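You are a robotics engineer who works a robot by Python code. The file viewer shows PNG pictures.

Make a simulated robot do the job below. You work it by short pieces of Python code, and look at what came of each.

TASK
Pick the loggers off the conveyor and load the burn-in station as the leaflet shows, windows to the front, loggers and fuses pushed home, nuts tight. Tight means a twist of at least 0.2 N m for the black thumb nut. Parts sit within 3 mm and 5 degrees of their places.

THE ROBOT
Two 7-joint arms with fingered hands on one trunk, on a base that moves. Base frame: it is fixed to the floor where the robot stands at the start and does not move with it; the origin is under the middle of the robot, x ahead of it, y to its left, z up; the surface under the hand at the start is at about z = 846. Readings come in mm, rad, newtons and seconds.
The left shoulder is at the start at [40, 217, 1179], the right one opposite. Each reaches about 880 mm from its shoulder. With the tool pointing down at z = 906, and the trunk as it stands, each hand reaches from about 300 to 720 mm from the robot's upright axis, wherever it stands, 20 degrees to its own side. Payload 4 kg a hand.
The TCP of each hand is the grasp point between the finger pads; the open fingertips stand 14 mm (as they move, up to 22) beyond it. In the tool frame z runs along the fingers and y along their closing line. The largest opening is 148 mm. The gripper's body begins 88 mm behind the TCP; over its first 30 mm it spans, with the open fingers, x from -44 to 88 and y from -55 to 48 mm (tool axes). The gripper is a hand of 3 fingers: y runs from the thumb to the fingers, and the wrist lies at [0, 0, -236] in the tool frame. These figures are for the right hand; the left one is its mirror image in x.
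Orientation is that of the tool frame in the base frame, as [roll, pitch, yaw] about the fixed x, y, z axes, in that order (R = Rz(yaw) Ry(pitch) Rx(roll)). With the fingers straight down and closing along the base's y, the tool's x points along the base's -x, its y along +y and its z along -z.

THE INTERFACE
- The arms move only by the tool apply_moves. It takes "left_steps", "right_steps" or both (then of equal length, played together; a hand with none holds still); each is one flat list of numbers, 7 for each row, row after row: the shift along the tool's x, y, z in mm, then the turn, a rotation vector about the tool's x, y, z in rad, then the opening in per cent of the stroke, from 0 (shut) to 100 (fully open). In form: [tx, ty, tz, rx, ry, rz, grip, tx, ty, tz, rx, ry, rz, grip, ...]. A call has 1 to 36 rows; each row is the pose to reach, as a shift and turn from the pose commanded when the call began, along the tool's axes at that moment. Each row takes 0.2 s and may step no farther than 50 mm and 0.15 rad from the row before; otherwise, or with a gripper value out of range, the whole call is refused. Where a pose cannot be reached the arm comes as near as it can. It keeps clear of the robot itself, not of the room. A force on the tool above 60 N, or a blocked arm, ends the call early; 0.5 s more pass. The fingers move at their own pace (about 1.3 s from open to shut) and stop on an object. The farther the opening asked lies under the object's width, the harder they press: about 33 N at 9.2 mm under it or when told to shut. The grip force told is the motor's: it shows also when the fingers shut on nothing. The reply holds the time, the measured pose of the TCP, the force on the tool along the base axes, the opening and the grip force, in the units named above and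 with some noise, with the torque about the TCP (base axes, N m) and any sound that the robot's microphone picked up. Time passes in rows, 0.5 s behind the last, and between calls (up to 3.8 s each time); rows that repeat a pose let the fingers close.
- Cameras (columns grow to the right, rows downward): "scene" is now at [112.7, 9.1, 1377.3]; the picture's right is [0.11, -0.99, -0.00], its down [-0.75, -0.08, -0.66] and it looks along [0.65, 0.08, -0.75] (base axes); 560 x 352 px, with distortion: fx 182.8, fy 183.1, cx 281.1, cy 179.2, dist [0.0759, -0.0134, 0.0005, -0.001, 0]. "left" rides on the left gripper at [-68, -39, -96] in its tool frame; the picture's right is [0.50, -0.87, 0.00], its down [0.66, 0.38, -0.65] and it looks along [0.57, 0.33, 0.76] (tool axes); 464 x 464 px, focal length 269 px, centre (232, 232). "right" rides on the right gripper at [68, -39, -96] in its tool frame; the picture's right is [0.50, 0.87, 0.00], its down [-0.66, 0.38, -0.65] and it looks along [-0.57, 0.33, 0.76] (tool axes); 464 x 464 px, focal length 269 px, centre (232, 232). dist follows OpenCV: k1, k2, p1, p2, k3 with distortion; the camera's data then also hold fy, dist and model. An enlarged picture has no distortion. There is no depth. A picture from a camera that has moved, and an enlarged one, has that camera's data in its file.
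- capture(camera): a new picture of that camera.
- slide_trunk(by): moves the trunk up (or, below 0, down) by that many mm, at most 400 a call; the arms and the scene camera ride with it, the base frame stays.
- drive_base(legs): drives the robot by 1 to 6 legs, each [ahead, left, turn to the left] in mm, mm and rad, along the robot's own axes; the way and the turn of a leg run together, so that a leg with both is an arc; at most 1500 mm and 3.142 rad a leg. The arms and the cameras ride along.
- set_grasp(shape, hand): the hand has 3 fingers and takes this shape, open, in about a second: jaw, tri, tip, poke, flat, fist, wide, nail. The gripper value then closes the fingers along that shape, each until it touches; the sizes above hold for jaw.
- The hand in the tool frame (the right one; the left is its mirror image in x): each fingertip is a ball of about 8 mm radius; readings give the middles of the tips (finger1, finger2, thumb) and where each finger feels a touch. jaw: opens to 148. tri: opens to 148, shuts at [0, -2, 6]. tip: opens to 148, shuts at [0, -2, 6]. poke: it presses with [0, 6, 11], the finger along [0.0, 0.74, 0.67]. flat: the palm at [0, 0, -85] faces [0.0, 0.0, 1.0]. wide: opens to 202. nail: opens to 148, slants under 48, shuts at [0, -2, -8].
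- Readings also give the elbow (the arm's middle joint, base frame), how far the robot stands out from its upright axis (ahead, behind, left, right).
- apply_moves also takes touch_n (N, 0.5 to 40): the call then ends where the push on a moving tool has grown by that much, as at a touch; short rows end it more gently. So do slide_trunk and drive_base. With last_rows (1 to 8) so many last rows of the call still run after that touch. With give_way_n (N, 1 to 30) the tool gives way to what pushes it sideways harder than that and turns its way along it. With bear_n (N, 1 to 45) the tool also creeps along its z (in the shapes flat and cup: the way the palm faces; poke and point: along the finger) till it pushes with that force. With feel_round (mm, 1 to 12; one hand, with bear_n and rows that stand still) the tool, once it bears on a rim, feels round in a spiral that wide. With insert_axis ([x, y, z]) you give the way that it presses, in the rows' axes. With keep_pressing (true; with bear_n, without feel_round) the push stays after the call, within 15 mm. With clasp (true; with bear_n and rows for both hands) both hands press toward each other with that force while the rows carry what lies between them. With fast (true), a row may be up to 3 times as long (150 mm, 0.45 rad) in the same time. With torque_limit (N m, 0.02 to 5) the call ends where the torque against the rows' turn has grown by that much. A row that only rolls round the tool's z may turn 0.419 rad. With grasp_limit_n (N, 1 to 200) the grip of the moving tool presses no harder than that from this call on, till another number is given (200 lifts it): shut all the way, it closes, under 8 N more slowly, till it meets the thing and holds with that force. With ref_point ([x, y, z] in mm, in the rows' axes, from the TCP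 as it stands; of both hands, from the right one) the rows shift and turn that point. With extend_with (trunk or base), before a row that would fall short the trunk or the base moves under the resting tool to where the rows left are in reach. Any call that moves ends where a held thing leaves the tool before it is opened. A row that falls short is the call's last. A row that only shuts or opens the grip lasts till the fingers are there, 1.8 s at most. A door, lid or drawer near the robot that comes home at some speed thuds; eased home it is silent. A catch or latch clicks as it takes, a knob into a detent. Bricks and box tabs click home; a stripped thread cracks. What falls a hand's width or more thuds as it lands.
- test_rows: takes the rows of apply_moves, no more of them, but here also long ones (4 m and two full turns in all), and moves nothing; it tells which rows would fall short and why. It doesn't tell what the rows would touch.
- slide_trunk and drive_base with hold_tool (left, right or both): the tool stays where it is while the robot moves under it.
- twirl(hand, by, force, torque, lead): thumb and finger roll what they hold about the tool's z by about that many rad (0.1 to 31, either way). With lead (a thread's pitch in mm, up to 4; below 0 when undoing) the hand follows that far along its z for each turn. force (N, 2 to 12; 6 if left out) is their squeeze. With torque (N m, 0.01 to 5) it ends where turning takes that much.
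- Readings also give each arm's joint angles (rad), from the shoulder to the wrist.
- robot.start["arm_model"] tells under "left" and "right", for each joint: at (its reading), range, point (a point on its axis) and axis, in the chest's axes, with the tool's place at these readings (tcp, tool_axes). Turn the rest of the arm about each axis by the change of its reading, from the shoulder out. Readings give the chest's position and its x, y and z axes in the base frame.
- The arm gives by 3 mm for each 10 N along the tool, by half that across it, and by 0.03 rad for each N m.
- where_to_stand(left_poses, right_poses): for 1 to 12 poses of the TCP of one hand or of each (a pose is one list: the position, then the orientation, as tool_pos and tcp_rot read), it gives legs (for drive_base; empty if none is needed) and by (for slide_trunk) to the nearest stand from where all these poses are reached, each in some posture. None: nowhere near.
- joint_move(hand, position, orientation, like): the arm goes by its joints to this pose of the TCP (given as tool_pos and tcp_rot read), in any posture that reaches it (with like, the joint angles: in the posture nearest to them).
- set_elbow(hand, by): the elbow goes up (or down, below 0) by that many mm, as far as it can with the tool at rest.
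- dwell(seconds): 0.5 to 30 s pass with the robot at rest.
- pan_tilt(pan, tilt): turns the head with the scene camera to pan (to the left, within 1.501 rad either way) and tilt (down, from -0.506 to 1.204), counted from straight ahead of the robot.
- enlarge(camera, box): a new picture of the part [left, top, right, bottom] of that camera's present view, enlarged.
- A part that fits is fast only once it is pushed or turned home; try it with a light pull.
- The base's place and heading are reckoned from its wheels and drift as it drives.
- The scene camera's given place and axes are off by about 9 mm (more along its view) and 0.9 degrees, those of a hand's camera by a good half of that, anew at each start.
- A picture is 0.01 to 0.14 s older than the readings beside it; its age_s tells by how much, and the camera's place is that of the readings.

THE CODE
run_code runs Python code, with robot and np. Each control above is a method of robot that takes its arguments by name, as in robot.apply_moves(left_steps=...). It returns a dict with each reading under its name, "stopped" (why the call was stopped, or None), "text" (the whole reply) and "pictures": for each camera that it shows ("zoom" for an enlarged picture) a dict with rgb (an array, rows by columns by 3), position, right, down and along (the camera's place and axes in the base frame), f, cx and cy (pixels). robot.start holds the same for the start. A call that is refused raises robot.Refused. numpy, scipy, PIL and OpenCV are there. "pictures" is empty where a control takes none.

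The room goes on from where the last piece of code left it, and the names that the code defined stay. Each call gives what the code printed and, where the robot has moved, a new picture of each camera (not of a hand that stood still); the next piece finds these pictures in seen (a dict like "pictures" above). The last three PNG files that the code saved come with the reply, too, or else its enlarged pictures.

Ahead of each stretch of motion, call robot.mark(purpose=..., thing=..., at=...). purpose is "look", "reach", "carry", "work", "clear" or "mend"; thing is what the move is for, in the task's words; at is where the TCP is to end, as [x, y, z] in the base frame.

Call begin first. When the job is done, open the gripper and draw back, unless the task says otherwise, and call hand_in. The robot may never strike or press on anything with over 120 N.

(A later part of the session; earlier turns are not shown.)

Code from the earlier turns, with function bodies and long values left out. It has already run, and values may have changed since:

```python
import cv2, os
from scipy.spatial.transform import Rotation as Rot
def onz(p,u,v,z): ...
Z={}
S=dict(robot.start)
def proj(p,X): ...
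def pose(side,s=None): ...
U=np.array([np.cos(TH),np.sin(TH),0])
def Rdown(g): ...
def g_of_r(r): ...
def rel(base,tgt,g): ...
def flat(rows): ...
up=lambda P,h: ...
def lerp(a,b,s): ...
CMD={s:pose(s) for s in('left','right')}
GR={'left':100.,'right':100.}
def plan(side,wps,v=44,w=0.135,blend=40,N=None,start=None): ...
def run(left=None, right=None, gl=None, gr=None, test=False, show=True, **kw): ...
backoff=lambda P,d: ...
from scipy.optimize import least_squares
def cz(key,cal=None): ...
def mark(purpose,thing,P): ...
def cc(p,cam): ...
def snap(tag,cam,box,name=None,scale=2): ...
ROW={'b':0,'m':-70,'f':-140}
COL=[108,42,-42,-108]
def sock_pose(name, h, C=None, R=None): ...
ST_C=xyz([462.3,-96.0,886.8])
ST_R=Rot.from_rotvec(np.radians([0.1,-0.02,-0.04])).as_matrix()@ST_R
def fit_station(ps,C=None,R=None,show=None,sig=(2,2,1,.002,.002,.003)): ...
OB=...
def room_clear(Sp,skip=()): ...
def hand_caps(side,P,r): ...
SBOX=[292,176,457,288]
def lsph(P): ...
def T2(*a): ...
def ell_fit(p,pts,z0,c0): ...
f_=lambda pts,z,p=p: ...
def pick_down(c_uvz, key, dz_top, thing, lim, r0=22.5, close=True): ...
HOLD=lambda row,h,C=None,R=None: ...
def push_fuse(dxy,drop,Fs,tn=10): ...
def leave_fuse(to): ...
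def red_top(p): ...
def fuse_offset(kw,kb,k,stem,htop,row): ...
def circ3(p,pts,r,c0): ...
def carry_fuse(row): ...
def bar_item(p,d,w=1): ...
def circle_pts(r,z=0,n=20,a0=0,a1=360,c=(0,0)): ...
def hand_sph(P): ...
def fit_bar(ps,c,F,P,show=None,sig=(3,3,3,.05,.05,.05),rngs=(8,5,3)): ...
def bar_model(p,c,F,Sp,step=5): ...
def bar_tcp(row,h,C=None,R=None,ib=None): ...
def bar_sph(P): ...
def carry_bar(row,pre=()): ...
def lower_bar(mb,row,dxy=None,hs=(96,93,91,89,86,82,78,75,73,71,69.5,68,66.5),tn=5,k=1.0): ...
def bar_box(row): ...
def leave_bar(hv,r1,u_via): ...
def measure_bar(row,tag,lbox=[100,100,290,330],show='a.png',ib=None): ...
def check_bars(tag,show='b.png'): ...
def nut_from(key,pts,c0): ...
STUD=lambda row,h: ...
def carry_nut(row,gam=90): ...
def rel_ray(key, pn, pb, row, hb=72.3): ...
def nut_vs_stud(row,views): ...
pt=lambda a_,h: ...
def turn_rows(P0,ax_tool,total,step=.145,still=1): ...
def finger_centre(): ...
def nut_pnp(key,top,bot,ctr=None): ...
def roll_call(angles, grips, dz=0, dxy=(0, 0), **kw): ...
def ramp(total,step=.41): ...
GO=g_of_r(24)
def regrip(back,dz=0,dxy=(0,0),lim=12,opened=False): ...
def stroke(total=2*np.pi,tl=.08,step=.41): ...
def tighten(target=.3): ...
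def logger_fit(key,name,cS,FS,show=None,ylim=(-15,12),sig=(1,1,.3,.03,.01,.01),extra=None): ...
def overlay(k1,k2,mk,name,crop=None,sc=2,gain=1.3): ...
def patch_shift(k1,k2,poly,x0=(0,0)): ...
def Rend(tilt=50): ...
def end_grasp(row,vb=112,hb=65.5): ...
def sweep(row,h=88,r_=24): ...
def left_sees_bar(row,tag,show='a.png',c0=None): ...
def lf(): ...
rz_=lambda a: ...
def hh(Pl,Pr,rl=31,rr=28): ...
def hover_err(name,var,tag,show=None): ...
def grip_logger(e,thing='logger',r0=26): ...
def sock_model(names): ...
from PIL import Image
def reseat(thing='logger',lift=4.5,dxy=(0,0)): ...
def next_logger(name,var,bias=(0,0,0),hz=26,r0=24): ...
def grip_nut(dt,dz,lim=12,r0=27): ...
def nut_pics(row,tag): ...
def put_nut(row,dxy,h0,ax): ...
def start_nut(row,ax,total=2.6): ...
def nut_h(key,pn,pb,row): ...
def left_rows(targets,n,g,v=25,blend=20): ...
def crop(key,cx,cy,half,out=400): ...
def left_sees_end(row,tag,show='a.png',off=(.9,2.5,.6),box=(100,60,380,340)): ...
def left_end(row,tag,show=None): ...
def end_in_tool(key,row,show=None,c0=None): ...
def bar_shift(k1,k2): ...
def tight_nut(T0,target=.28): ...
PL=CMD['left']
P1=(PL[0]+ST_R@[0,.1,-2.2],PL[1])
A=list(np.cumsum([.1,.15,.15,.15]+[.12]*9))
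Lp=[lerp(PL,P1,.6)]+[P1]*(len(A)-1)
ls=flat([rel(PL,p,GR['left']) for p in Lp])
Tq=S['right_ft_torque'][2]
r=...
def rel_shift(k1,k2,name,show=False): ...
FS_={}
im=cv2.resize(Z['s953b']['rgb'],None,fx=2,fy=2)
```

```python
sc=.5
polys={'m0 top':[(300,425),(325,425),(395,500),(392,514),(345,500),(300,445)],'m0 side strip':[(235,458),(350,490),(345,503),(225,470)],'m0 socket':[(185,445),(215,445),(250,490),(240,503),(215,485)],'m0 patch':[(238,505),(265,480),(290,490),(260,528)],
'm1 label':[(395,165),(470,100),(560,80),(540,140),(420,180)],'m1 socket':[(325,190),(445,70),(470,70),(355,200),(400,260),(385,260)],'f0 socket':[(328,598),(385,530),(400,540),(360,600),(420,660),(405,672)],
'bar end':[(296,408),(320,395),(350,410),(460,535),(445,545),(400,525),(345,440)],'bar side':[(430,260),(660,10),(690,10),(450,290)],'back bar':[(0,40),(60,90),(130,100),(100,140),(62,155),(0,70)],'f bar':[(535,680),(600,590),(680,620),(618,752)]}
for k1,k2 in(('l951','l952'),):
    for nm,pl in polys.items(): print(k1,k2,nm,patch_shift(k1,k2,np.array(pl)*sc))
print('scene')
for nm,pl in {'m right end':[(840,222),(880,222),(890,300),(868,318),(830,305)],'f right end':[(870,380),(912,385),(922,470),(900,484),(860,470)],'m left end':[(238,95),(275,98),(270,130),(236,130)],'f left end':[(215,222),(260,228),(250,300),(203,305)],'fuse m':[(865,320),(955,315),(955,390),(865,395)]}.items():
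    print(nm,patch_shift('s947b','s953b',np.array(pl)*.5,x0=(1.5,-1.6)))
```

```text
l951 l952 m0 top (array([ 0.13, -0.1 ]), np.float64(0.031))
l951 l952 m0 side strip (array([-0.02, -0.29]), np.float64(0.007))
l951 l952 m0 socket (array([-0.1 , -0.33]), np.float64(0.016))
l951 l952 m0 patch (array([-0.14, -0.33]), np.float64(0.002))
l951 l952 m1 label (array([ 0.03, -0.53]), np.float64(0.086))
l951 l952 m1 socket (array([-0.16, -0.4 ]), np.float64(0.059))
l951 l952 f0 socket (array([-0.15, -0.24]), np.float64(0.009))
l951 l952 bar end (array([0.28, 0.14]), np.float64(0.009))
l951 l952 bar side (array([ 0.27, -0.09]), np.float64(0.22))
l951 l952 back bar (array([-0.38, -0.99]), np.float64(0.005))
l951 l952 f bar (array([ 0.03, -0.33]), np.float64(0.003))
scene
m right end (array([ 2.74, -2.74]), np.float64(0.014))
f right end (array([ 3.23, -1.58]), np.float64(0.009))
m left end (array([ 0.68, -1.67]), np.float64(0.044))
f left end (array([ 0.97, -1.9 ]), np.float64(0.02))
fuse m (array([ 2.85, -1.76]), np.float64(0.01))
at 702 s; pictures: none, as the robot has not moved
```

```python
def box_patch(p,pts):
    return proj(p,np.array([LC_+ST_R@np.array(x,float) for x in pts]))
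def track(k1,k2,static,moving,off=(.6,4.,-.4)):
    global LC_
    p=cz(k1);cL,FL,qs=fit_station([p],ST_C+ST_R@np.array(off),sig=(2,2,1.5,.001,.001,.002));LC_=cL
    def one(pts,x0):
        uv=box_patch(p,pts);X=LC_+ST_R@np.mean(pts,0);s,e=patch_shift(k1,k2,uv,x0);return X,s,e,uv
    R_={};x0=(0,0);im=cv2.resize(Z[k1]['rgb'],None,fx=2,fy=2)
    o=np.array(p['position']);M=np.c_[p['right'],p['down'],p['along']]
    def pred(X,x): return proj(p,o+Rot.from_rotvec(x[3:]).as_matrix()@(X-o)+x[:3])[0]-proj(p,X)[0]
    p2=cz(k2);x=np.r_[o-np.array(p2['position']),0,0,0]*0
    for it in range(2):
        R_={nm:one(pts,pred(LC_+ST_R@np.mean(pts,0),x)) for nm,pts in static.items()}
        s=least_squares(lambda x:np.r_[np.concatenate([(pred(v[0],x)-v[1])/(.05+3*v[2]) for v in R_.values()]),x[3:]/.004],x,loss='soft_l1');x=s.x
    print(k1,k2,'camera',-ST_R.T@x[:3],'static res',{k:(v[1]-pred(v[0],x)).round(1).tolist() for k,v in R_.items()})
    for nm,pts in moving.items():
        X,sft,e,uv=one(pts,pred(LC_+ST_R@np.mean(pts,0),x));d=sft-pred(X,x);J=np.array([proj(p,X+ST_R[:,i])[0]-proj(p,X)[0] for i in range(3)]).T
        print('   ',nm,'px',d.round(2),e,'as x,z',np.linalg.solve(J[:,[0,2]],d).round(2),'as x,y',np.linalg.solve(J[:,[0,1]],d).round(2));cv2.polylines(im,[(uv*2).astype(np.int32)],True,(255,0,0),1)
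    for v in R_.values(): cv2.polylines(im,[(v[3]*2).astype(np.int32)],True,(255,0,255),1)
    return im
def patches(u0,nxt=True,prev=True):
    st={'own patch':[(u0-20,128,0),(u0-36,128,0),(u0-36,116,0),(u0-20,116,0)],'own sock':[(u0+2,133,0),(u0-16,133,0),(u0-14,128,13),(u0+2,128,13)],
        'sock1':[(u0+17,67,0),(u0+17,35,0),(u0+10,35,13),(u0+10,62,13),(u0+2,62,13),(u0+2,67,0)]}
    if nxt: st.update({'next sock':[(u0-53,133,0),(u0-53,112,0),(u0-60,112,13),(u0-60,128,13),(u0-70,128,13),(u0-70,133,0)],'next bar':[(u0-53,127,62),(u0-53,112,62),(u0-72,112,72),(u0-87,116,72),(u0-87,127,72)]})
    if prev: st.update({'prev bar':[(u0+53,127,72),(u0+53,112,72),(u0+64,112,72),(u0+64,126,66),(u0+54,126,58)],'prev patch':[(u0+35,100,0),(u0+35,87,0),(u0+50,87,0),(u0+50,100,0)]})
    mv_={'logger top':[(u0+9,125.5,54),(u0-11,125.5,54),(u0-11,125.5,62),(u0+9,125.5,62)],'logger mid':[(u0-5,125.5,25),(u0-12,125.5,25),(u0-12,125.5,45),(u0-5,125.5,45)],'bar end':[(u0+16,124,64),(u0-16,124,64),(u0-16,121,73),(u0+14,121,73)]}
    return st,mv_
st,mv_=patches(-70)
ims=[track(a,b,st,mv_) for a,b in(('l948','l949'),('l949','l950'),('l950','l951'),('l951','l952'))]
Image.fromarray(ims[3]).save('a.png')
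st,mv_=patches(0,True,False)
ims=[track(a,b,st,mv_) for a,b in(('l937','l938'),('l938','l939'),('l939','l941'))]
Image.fromarray(ims[1]).save('b.png')
```

```text
l948 l949 camera [ 0.18  0.38 -0.89] static res {'own patch': [0.0, -0.2], 'own sock': [0.9, 0.7], 'sock1': [0.3, -0.0], 'next sock': [-0.1, 0.0], 'next bar': [0.2, 0.1], 'prev bar': [0.0, -0.0], 'prev patch': [-0.1, 0.5]}
    logger top px [-0.62 -0.01] 0.056 as x,z [-0.12 -0.5 ] as x,y [0.18 0.15]
    logger mid px [-0.41 -0.1 ] 0.011 as x,z [-0.03 -0.35] as x,y [0.16 0.09]
    bar end px [1.49 0.77] 0.093 as x,z [-0.23  0.56] as x,y [-0.59 -0.2 ]
l949 l950 camera [-0.54  0.61 -0.74] static res {'own patch': [0.4, -0.4], 'own sock': [-0.1, 0.0], 'sock1': [-0.4, 0.1], 'next sock': [-0.0, 0.1], 'next bar': [0.0, -0.0], 'prev bar': [-0.0, 0.0], 'prev patch': [0.2, -1.3]}
    logger top px [0.18 0.11] 0.046 as x,z [-0.04  0.06] as x,y [-0.08 -0.02]
    logger mid px [ 0.2  -0.07] 0.018 as x,z [0.11 0.29] as x,y [-0.05 -0.07]
    bar end px [ 0.17 -0.15] 0.029 as x,z [0.11 0.2 ] as x,y [-0.01 -0.07]
l950 l951 camera [-0.06 -0.05 -2.02] static res {'own patch': [0.2, -0.0], 'own sock': [-0.7, -0.2], 'sock1': [-0.6, 0.2], 'next sock': [-0.0, 0.1], 'next bar': [0.3, -0.0], 'prev bar': [-0.0, 0.0], 'prev patch': [0.0, -0.1]}
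    logger top px [ 0.19 -0.14] 0.111 as x,z [0.12 0.25] as x,y [-0.02 -0.08]
    logger mid px [-0.35 -0.16] 0.009 as x,z [ 0.04 -0.2 ] as x,y [0.15 0.05]
    bar end px [-0.29 -0.67] 0.024 as x,z [0.35 0.18] as x,y [ 0.23 -0.07]
l951 l952 camera [-0.18  0.06 -0.11] static res {'own patch': [-0.0, -0.0], 'own sock': [0.3, 0.2], 'sock1': [-0.1, 0.0], 'next sock': [-0.0, 0.0], 'next bar': [0.0, -0.0], 'prev bar': [-0.0, 0.0], 'prev patch': [0.1, -0.2]}
    logger top px [0.4  0.22] 0.051 as x,z [-0.07  0.15] as x,y [-0.16 -0.05]
    logger mid px [0.11 0.1 ] 0.008 as x,z [-0.05  0.02] as x,y [-0.06 -0.  ]
    bar end px [0.42 0.7 ] 0.009 as x,z [-0.34 -0.11] as x,y [-0.27  0.04]
l937 l938 camera [ 1.16  0.63 -1.05] static res {'own patch': [-0.0, -0.1], 'own sock': [0.2, 0.2], 'sock1': [-0.0, -0.1], 'next sock': [-0.0, 0.1], 'next bar': [-0.3, -0.1]}
    logger top px [-0.17 -0.21] 0.075 as x,z [0.11 0.02] as x,y [ 0.1  -0.01]
    logger mid px [-0.89 -0.38] 0.013 as x,z [ 0.07 -0.58] as x,y [0.39 0.14]
    bar end px [0.24 0.83] 0.231 as x,z [-0.48 -0.34] as x,y [-0.26  0.12]
l938 l939 camera [-0.88  0.22  0.72] static res {'own patch': [0.1, 0.0], 'own sock': [-0.2, -0.0], 'sock1': [-0.0, 0.1], 'next sock': [-0.0, -0.1], 'next bar': [0.1, 0.0]}
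    logger top px [0.14 0.7 ] 0.028 as x,z [-0.46 -0.42] as x,y [-0.21  0.13]
    logger mid px [0.54 0.53] 0.007 as x,z [-0.31  0.02] as x,y [-0.32 -0.  ]
    bar end px [-0.85 -0.46] 0.056 as x,z [ 0.15 -0.31] as x,y [0.35 0.11]
l939 l941 camera [ 0.11  0.15 -0.06] static res {'own patch': [-0.0, -0.1], 'own sock': [-0.0, 0.0], 'sock1': [-0.0, 0.1], 'next sock': [0.0, -0.0], 'next bar': [0.0, 0.0]}
    logger top px [-1.25 -0.2 ] 0.254 as x,z [-0.11 -0.88] as x,y [0.41 0.26]
    logger mid px [0.08 0.  ] 0.013 as x,z [0.02 0.09] as x,y [-0.03 -0.02]
    bar end px [0.25 0.63] 0.028 as x,z [-0.35 -0.2 ] as x,y [-0.22  0.07]
at 702 s; pictures: a.png, b.png
```

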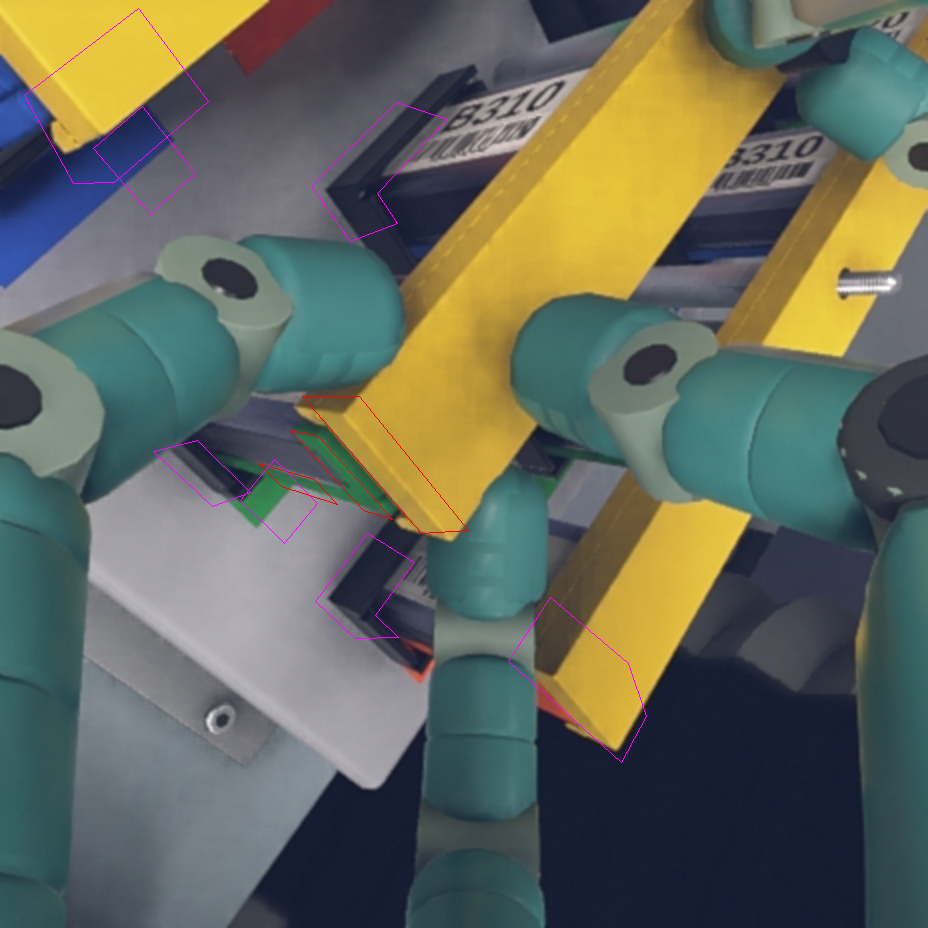

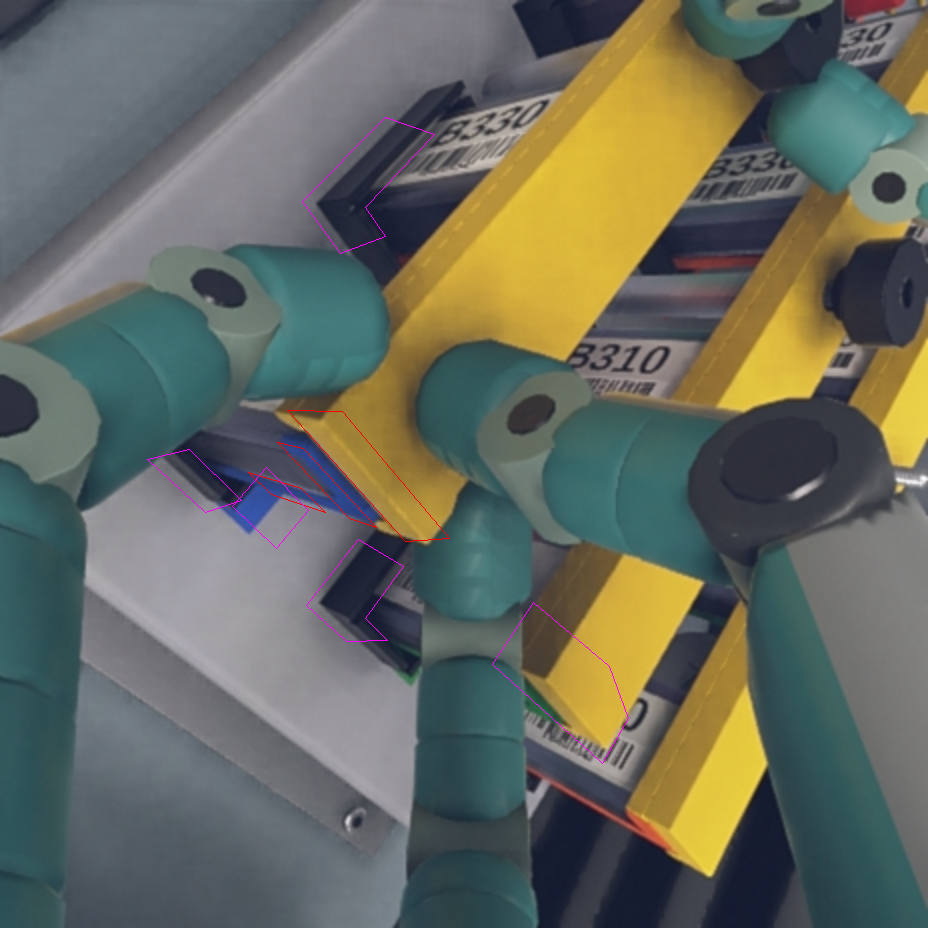

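```python
def hole_off(key,row,rim,tip,htip=84.5):
    p=cz(key);T_=onz(p,(tip[0]+.5)/2,(tip[1]+.5)/2,STUD(row,htip)[2]);P=np.array([onz(p,(x+.5)/2,(y+.5)/2,STUD(row,72.3)[2]) for x,y in rim])[:,:2]
    s=least_squares(lambda x:np.linalg.norm(P-x[:2],axis=1)-x[2],np.r_[T_[:2],4.]);d=ST_R.T@np.r_[s.x[:2]-T_[:2],0]
    print(key,'hole from stud',d[:2],'r',s.x[2].round(2),np.abs(s.fun).max().round(2),'stud',ST_R.T@(T_-STUD(row,0)));return d[:2]
hole_off('r946f','f',[(470,452),(540,422),(600,430),(660,470),(705,535),(722,610),(712,685),(670,745),(600,765),(535,750)],(391,661))
hole_off('r908','b',[(232,545),(245,520),(280,508),(320,520),(335,548),(325,576),(238,570)],(272,667))
p_=cc(robot.capture(camera='right')['pictures']['right'],'r');uv=proj(p_,STUD('f',76))[0];snap('r954f','right',[int(uv[0])-30,max(0,int(uv[1])-30),int(uv[0])+30,max(0,int(uv[1])-30)+60],'a.png',2)
p_=cc(robot.capture(camera='left')['pictures']['left'],'l');uv=proj(p_,STUD('f',76))[0];snap('l954f','left',[int(uv[0])-25,int(uv[1])-25,int(uv[0])+25,int(uv[1])+25],'b.png',2)
uv=proj(cc(robot.capture(camera='scene')['pictures']['scene'],'s'),STUD('f',76))[0];snap('s954f','scene',[int(uv[0])-12,int(uv[1])-8,int(uv[0])+12,int(uv[1])+8],'c.png',2)
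```

```text
r946f hole from stud [0.95 1.1 ] r 3.86 0.07 stud [ 2.41 -0.22 84.5 ]
r908 hole from stud [ 0.29 -0.68] r 4.02 0.1 stud [ 0.44  1.16 84.5 ]
at 702 s; pictures: a.png, b.png, c.png
```

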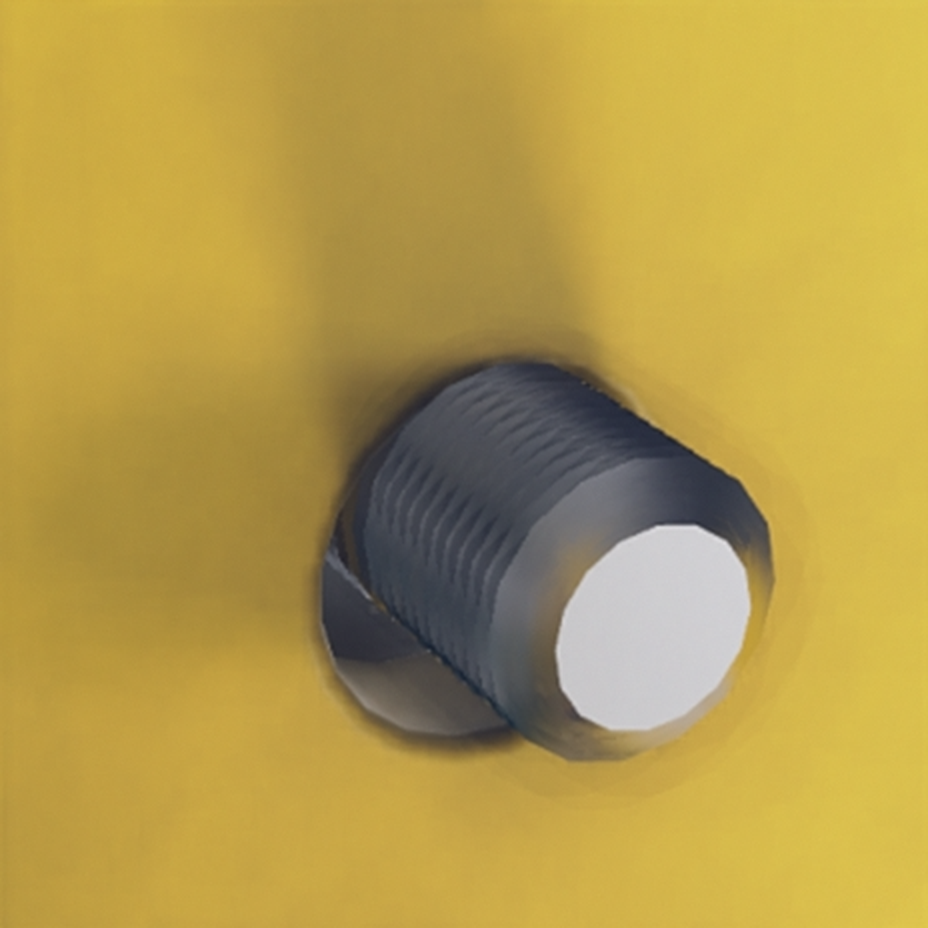

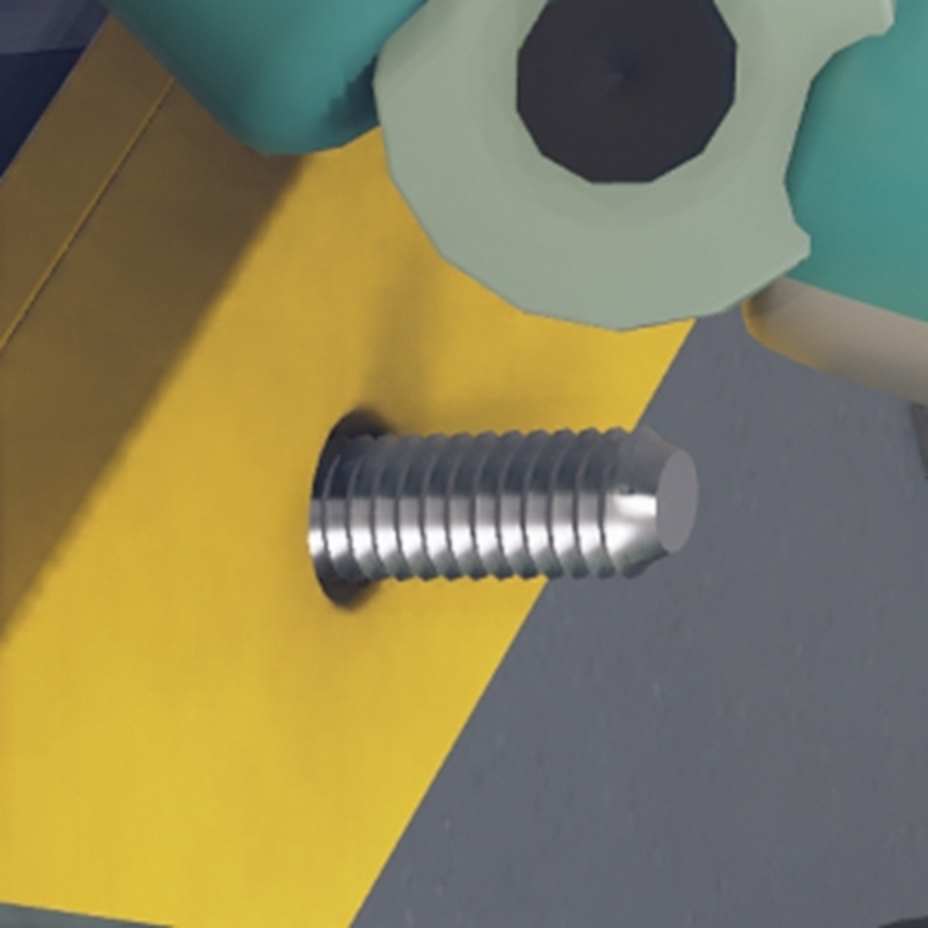

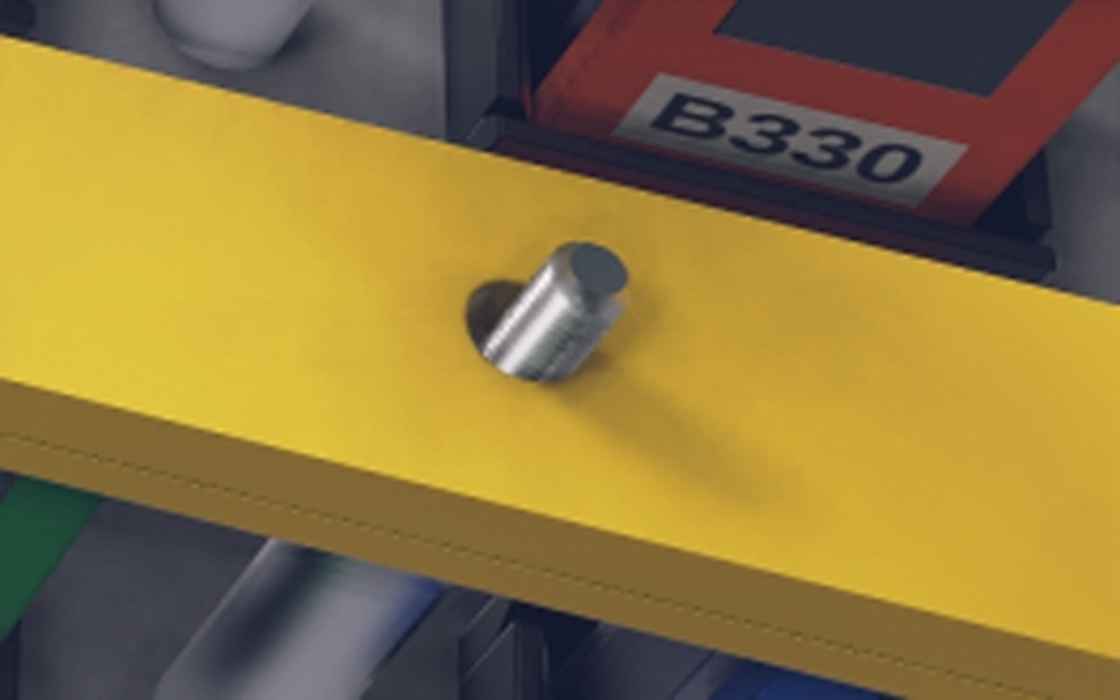

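```python
CMD['right']=pose('right');PL=CMD['left'];P1=(PL[0]+ST_R@[.4,0,0],PL[1])
mark('mend','black thumb nut',(STUD('m',90),None))
A=[0.]+ramp(.95);A+=[A[-1]]*2;n=len(A);ls=flat([rel(PL,P1,GR['left'])]*n)
r=roll_call(A,[GO]*(n-2)+[0,0],dz=-2.5,dxy=(.2,0),left_steps=ls) if False else None
# grip limit must act on the right hand only, so the left's small shift goes first with the right's winding
A=[0.]+ramp(.95);n=len(A);ls=flat([rel(PL,P1,GR['left'])]*n)
r=roll_call(A,[GO]*n,dz=-2.5,dxy=(.2,0),left_steps=ls);CMD['left']=P1
r=roll_call([0.,0.],[0,0],grasp_limit_n=24);lf()
snap('r955','right',[182,162,272,252],'a.png',2)
```

```text
t 703.6 None | pos [ 0.31  0.11 89.59] gam -65.8 F [0.1, 0.2, -0.1] T [0.01, -0.03, 0.01] gf 0.0 tips [[20.1, 12.3, 5.3], [-20.6, 12.4, 6.2], [-0.1, -24.4, 5.6]] room [0.175, -6.283] 
t 705.1 None | pos [ 0.41  0.13 87.99] gam -65.6 F [1.7, -0.4, 0.0] T [-0.02, -0.01, -0.02] gf 16.9 tips [[15.1, 9.2, 5.4], [-14.2, 10.2, 4.7], [0.5, -15.1, 5.1]] room [0.175, -6.283] 
   left force (across, along, up) [-0.14  0.73 -0.69] right [ 0.31 -0.04  0.4 ]
at 705 s; pictures: scene, right, a.png
```

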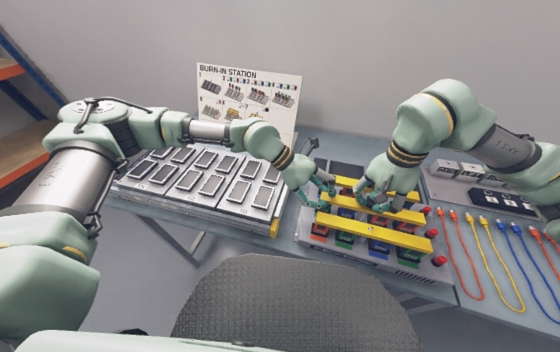

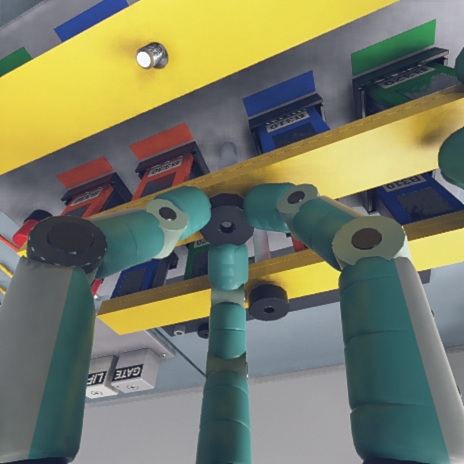

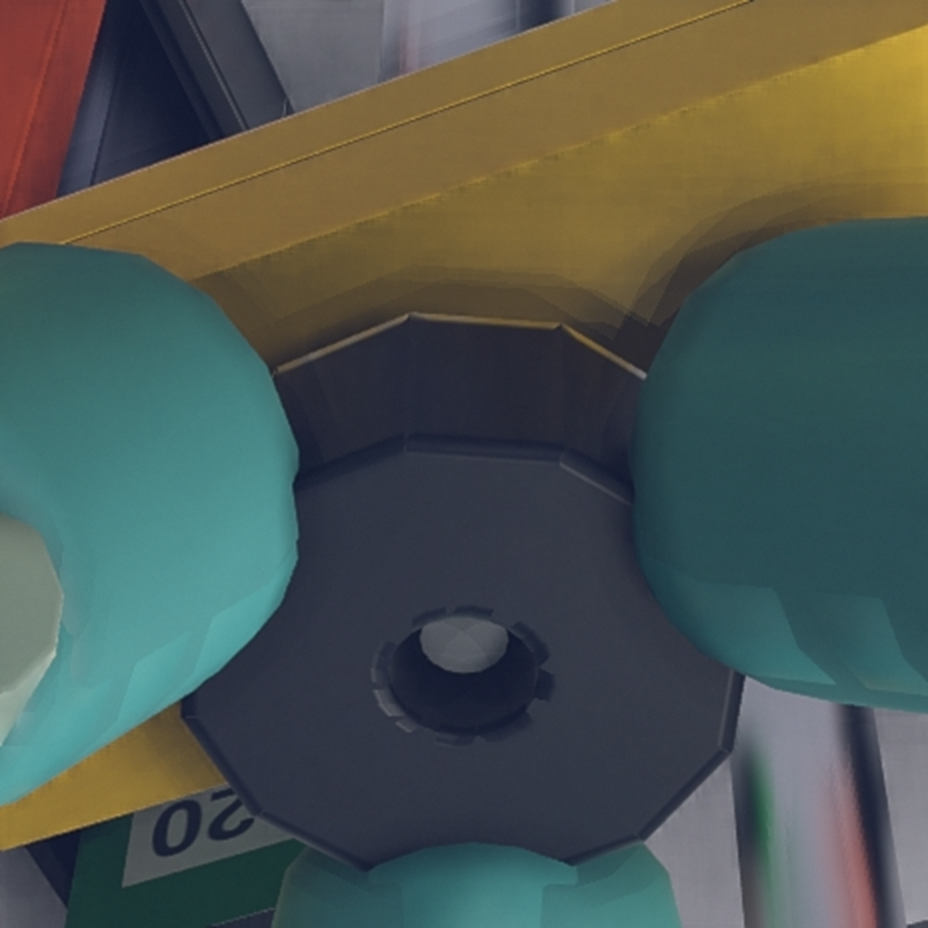

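```python
A=list(-np.arange(1,5)*.06);r=roll_call(A,[0]*len(A));print('   left F',ST_R.T@np.array(S['left_ft_force']))
if not r['stopped']:
    A=list(-np.arange(1,6)*.08);r=roll_call(A,[0]*len(A));print('   left F',ST_R.T@np.array(S['left_ft_force']))
snap('r956','right',[182,162,272,252],'a.png',2);snap('l956','left',[82,82,382,382],'b.png',2);bar_shift('l952','l956')
```

```text
t 706.6 None | pos [ 0.24 -0.43 89.29] gam -52.1 F [1.0, 3.3, 0.1] T [0.02, -0.04, -0.18] gf 24.2 tips [[13.6, 11.5, 3.9], [-16.0, 7.0, 5.3], [0.5, -15.1, 5.1]] room [0.349, -6.283] 
   left F [-0.93  0.38 -0.7 ]
t 708.3 None | pos [ 1.28  0.36 88.99] gam -29.2 F [5.8, 1.2, 0.8] T [0.01, 0.02, -0.06] gf 23.9 tips [[17.2, 7.3, 5.7], [-10.9, 12.0, 3.8], [0.5, -15.1, 5.1]] room [0.873, -5.76] 
   left F [-0.22  0.46 -0.4 ]
bar end (array([2.31, 1.16]), np.float64(0.013)) socket m0 (array([1.72, 1.01]), np.float64(0.003)) | bar side (array([1.97, 1.6 ]), np.float64(0.032)) socket b1 (array([1.89, 1.42]), np.float64(0.021))
at 708 s; pictures: scene, right, a.png, b.png
```

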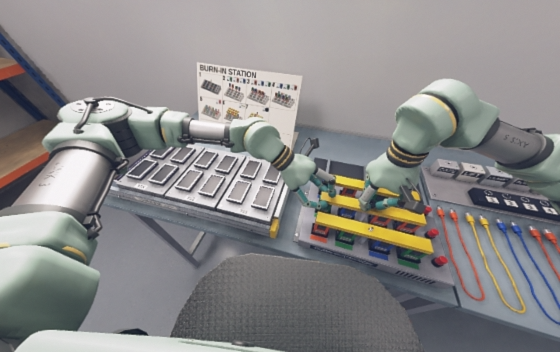

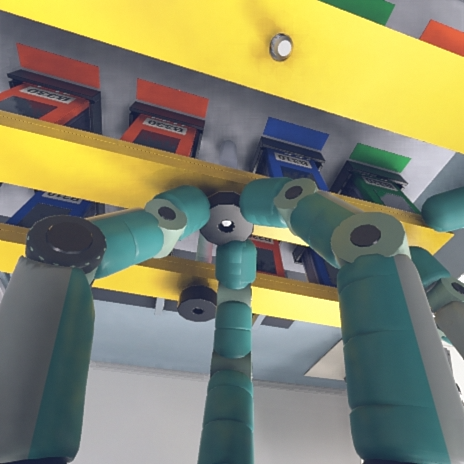

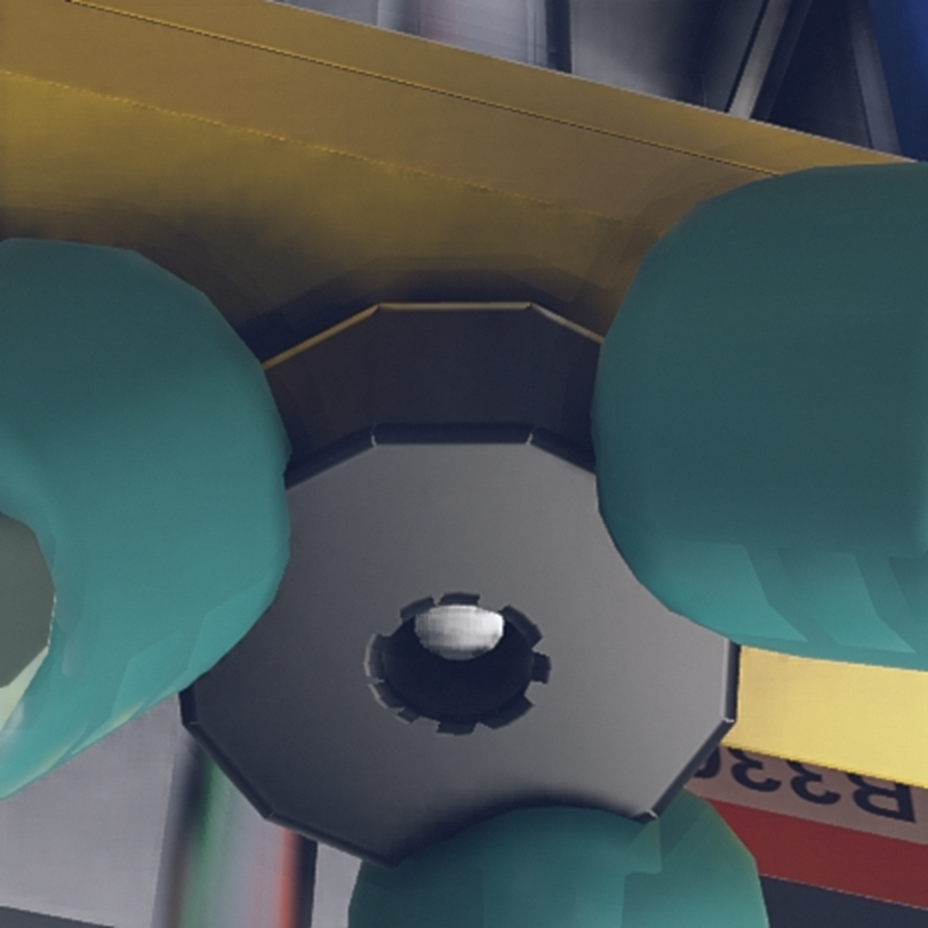

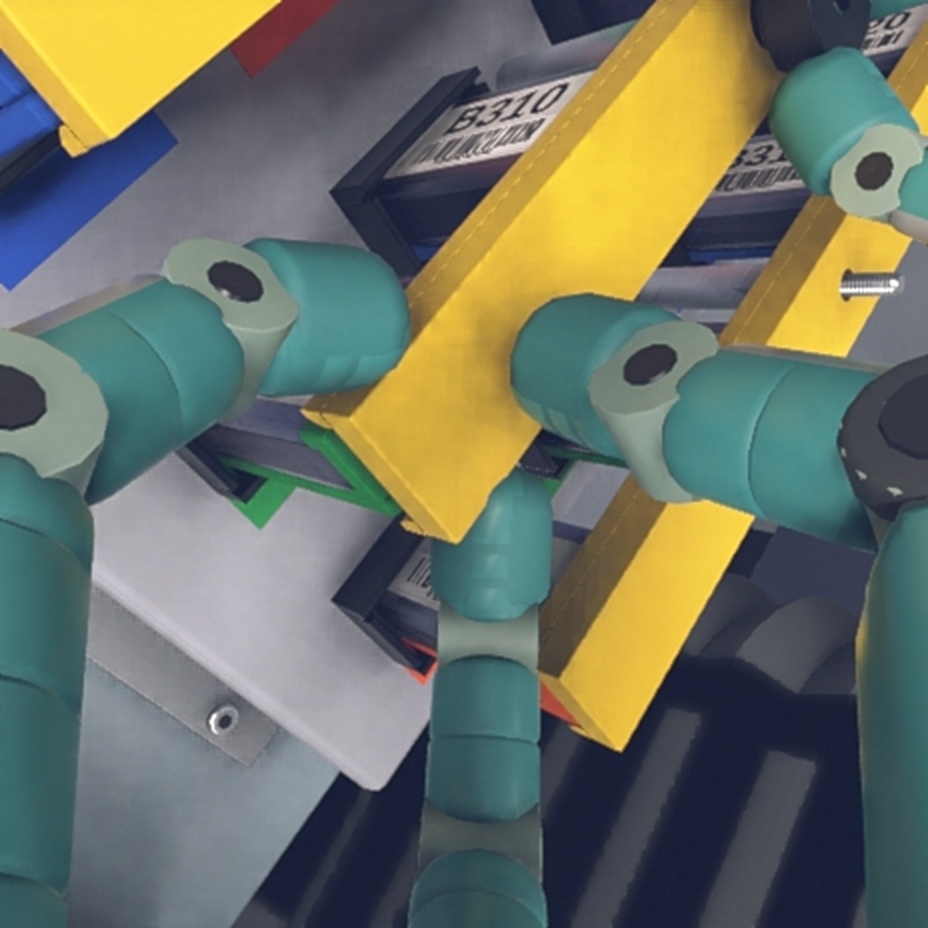

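```python
r=roll_call([0.,0.],[GO,0],grasp_limit_n=12)
PL=CMD['left'];lw=backoff(end_grasp('m'),150);lw=(lw[0]+ST_R@[0,15,0],lw[1]);LW=lw
Lp=[PL,PL,PL,backoff(PL,6)]+plan('left',[backoff(PL,50),lw],start=backoff(PL,6),v=25)
A=ramp(-5.55);n=len(A);Lp+=[Lp[-1]]*(n-len(Lp));assert len(Lp)==n
ls=flat([rel(PL,p,g_of_r(31)) for p in Lp]);print(robot.test_rows(left_steps=ls)['text'][:30],[room_clear(hand_caps('left',P,31)) for P in Lp[3::3]])
r=roll_call(A,[0]*n,left_steps=ls)
if not r['stopped']: CMD['left']=lw;GR['left']=g_of_r(31)
print(S['left_tool_pos'],lw[0])
snap('r957','right',[182,162,272,252],'a.png',2)
```

```text
t 710.5 None | pos [ 1.22 -1.   88.29] gam -29.2 F [0.2, -0.2, 0.7] T [0.02, 0.03, -0.03] gf 8.1 tips [[15.8, 8.5, 6.4], [-15.7, 10.1, 5.6], [-0.4, -16.8, 6.4]] room [0.873, -5.76] 
every row is in reach
left fin [('barm', 3), ('barm', 31), ('nests', 85), ('nests', 100)]
t 715.1 None | pos [ 1.22 -0.58 90.29] gam -70.9 F [2.7, 0.1, -0.7] T [-0.01, -0.05, -0.02] gf 12.3 tips [[15.8, 8.5, 6.4], [-15.0, 9.7, 5.7], [0.4, -17.2, 5.2]] room [6.283, -0.349] 
[414.3, 35.4, 1062.1] [ 414.55   35.47 1062.61]
at 715 s; pictures: scene, right, left, a.png
```

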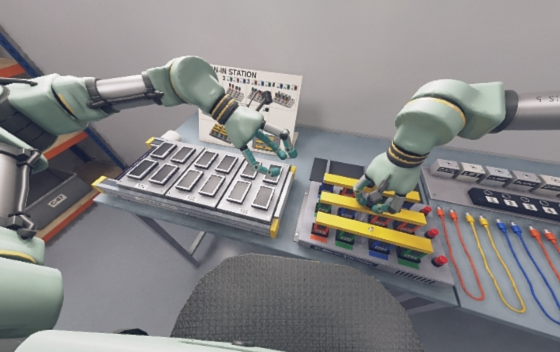

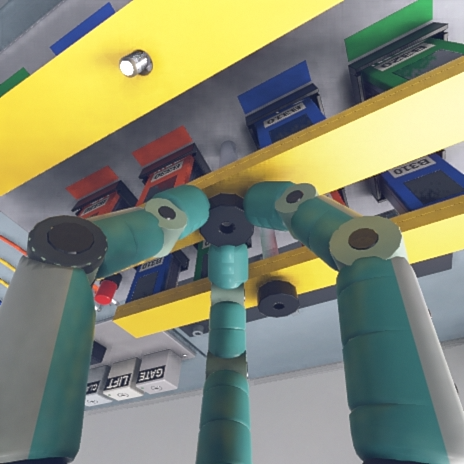

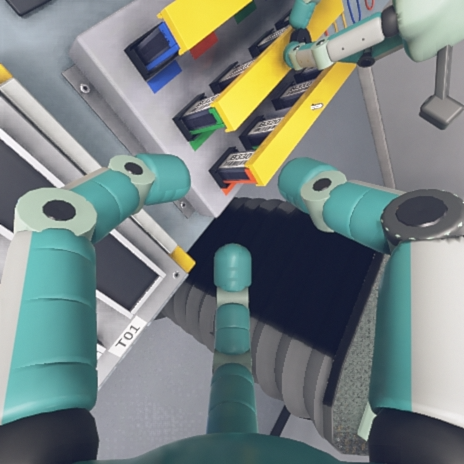

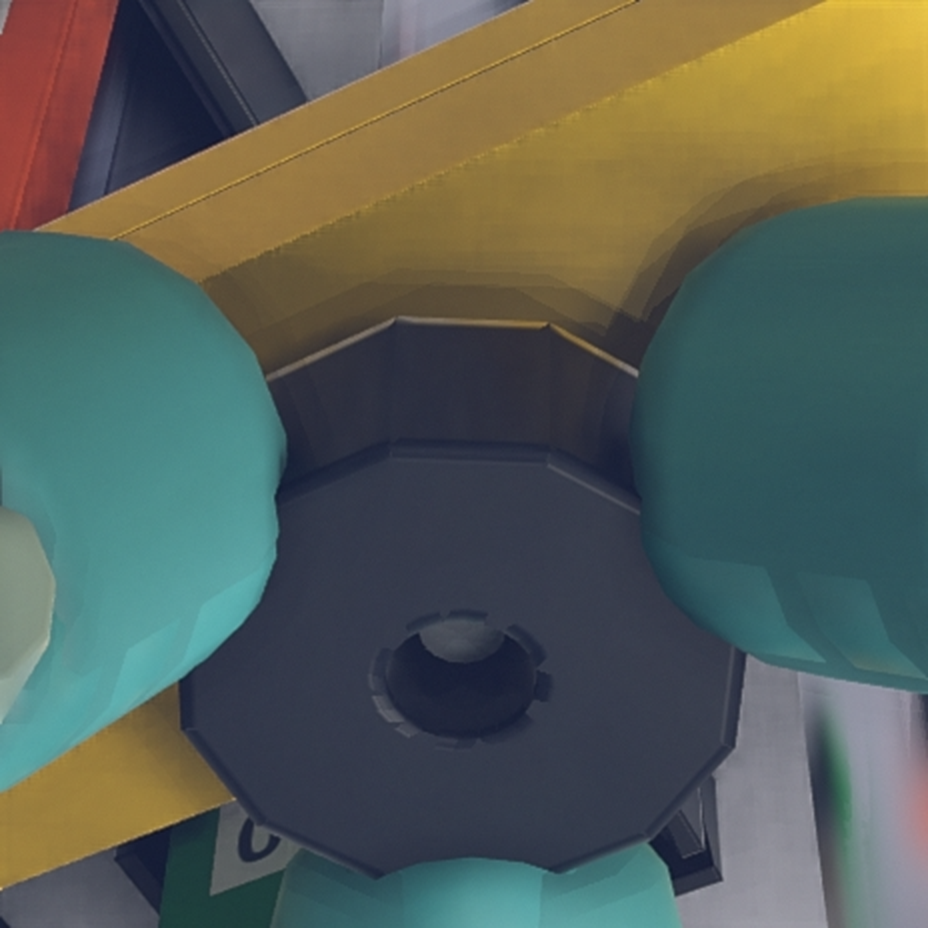

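```python
ok=True
for dz_,dxy_ in[(-1.,(.4,0)),(-1.,(0,0)),(-1.,(0,0))]:
    r=regrip(-2*np.pi,dz=dz_,dxy=dxy_)
    if r['stopped'] or r.get('heard'): ok=False;break
    r=stroke(-2*np.pi,tl=.14)
    if r['stopped'] or r.get('heard'): ok=False;break
if ok:
    r=regrip(-2*np.pi,dz=-.8)
    A=[0.]+ramp(-2.55);r=roll_call(A,[0]*len(A),dz=-.8)
    P0=CMD['right'];z0=pose('right')[0][2]
    r=run(None,[up(P0,h) for h in(1.5,3,5,7)],None,0,touch_n=4);print(pose('right')[0][2]-z0,r.get('heard'))
snap('r958','right',[182,162,272,252],'a.png',2)
```

```text
t 721.0 None | pos [ 1.42  0.61 88.99] gam -71.2 F [1.5, 1.8, 0.0] T [0.04, -0.05, -0.02] gf 11.7 tips [[15.8, 8.5, 6.4], [-15.9, 8.9, 6.1], [-0.4, -16.0, 4.4]] room [0.175, -6.283] 
t 725.0 None | pos [ 0.32  0.84 91.39] gam -70.9 F [-0.1, 2.4, 1.5] T [0.05, -0.03, -0.02] gf 11.9 tips [[15.8, 8.5, 6.4], [-14.8, 8.7, 6.2], [-0.3, -16.0, 6.4]] room [6.283, -0.349] 
t 729.9 None | pos [ 0.83 -1.09 91.79] gam -70.9 F [0.1, -0.9, 0.4] T [0.02, 0.02, -0.04] gf 7.9 tips [[16.6, 9.5, 5.8], [-15.7, 7.7, 5.2], [-0.3, -16.0, 6.4]] room [0.175, -6.283] 
t 733.8 None | pos [ 0.67 -1.24 92.3 ] gam -71.0 F [-0.3, -2.9, 1.1] T [0.02, 0.0, 0.02] gf 12.1 tips [[16.6, 9.5, 5.8], [-14.8, 9.1, 5.6], [0.6, -16.4, 5.6]] room [6.283, -0.349] 
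t 739.4 None | pos [ 1.21 -0.58 92.69] gam -71.1 F [1.0, -1.4, 0.8] T [-0.01, 0.0, -0.03] gf 8.7 tips [[15.3, 8.8, 6.3], [-15.9, 8.2, 5.7], [0.6, -16.4, 5.6]] room [0.175, -6.283] 
t 743.9 None | pos [ 1.12 -1.01 92.89] gam -71.3 F [-1.3, 0.5, 2.2] T [0.05, 0.03, -0.02] gf 7.9 tips [[16.5, 9.7, 6.0], [-16.2, 9.2, 5.0], [-0.1, -16.7, 4.6]] room [6.283, -0.349] 
t 749.9 None | pos [-0.12 -0.2  93.39] gam -71.1 F [0.5, 0.0, 0.4] T [-0.03, -0.01, -0.01] gf 9.2 tips [[15.3, 9.3, 4.7], [-16.2, 7.7, 6.7], [-0.1, -16.7, 4.6]] room [0.175, -6.283] 
t 752.2 None | pos [ 3.12  0.44 93.39] gam 75.4 F [1.8, 2.1, 0.4] T [0.01, -0.03, -0.03] gf 12.3 tips [[15.3, 9.3, 4.7], [-14.8, 8.0, 5.4], [-0.1, -16.7, 4.6]] room [2.618, -4.014] 
t 753.7 stopped: None
  right [ 353.1 -196.5  986.5] err [-1.9 -1.2 -2.1] [-0.17 -0.21  0.08] F [-0.2, 0.2, -0.6] T [0.05, -0.04, -0.01] op 22.9 gf 7.4 tips [[17.2, 9.0, 5.6], [-14.4, 9.4, 5.4], [-0.1, -16.7, 4.6]]
  + right_touch : [[11.2, 6.2, 5.1], [-9.7, 8.3, 5.5], [-0.2, -11.0, 4.8]]
  + right joints allow a turn about the tool's z of : [2.618, -4.014]
6.2999999999999545 None
at 754 s; pictures: scene, right, a.png
```

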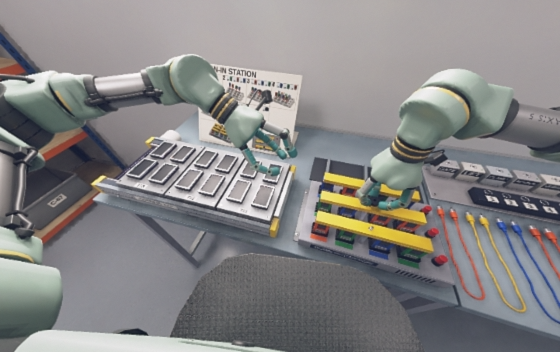

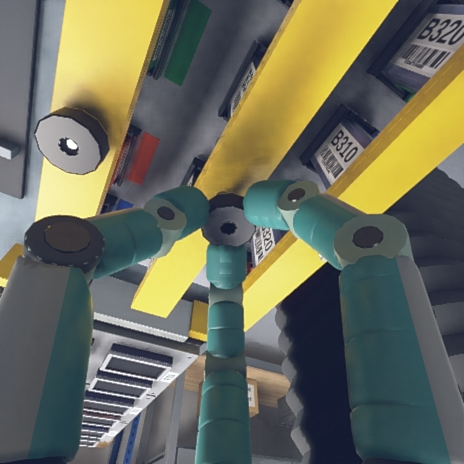

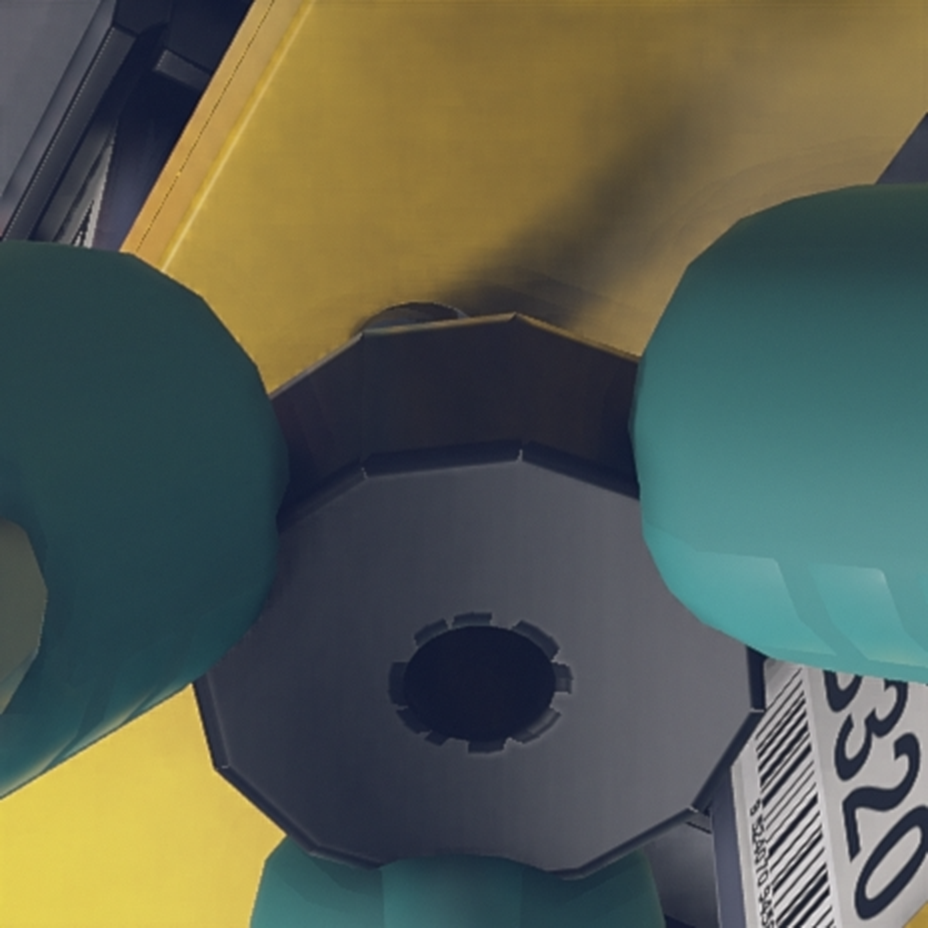

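```python
P0=CMD['right'];Rg=Rdown(75.3)
hv=(P0[0]+ST_R@[-68.5,1,5],Rg)
Rp=plan('right',[up(P0,9),(P0[0]+ST_R@[-65,1,10],Rg),hv],blend=[8,5],v=22);print(len(Rp))
OBn=OB.pop('nutm')
print([room_clear(np.r_[hand_caps('right',P,18),[np.r_[P[0]-[0,0,7],8.5]]],('table',))[1] for P in Rp])
rt=run(None,Rp+[up(hv,-18)],None,0,test=True)
if 'every row' in rt['text']:
    mark('mend','black thumb nut',hv);r=run(None,Rp,None,0)
print(ST_R.T@(pose('right')[0]-STUD('f',0)))
nut_pics('f','959')
```

```text
5
[14, 16, 25, 17, 10]
every row is in reach
t 755.2 stopped: None
  right [ 287.9 -178.   992.1] err [-1.11 -1.09 -1.51] [-0.34  0.05  0.19] F [-1.0, -1.0, 0.1] T [0.02, 0.01, -0.03] op 22.7 gf 8.8 tips [[17.2, 9.0, 5.6], [-15.0, 9.0, 6.3], [-0.1, -16.7, 4.6]]
  + right_touch : [[11.8, 6.1, 4.6], [-10.3, 7.4, 6.0], [1.3, -10.9, 4.9]]
  + right joints allow a turn about the tool's z of : [2.443, -4.189]
[  1.84  -0.61 105.29]
at 755 s; pictures: scene, right, b.png, a.png, c.png
```

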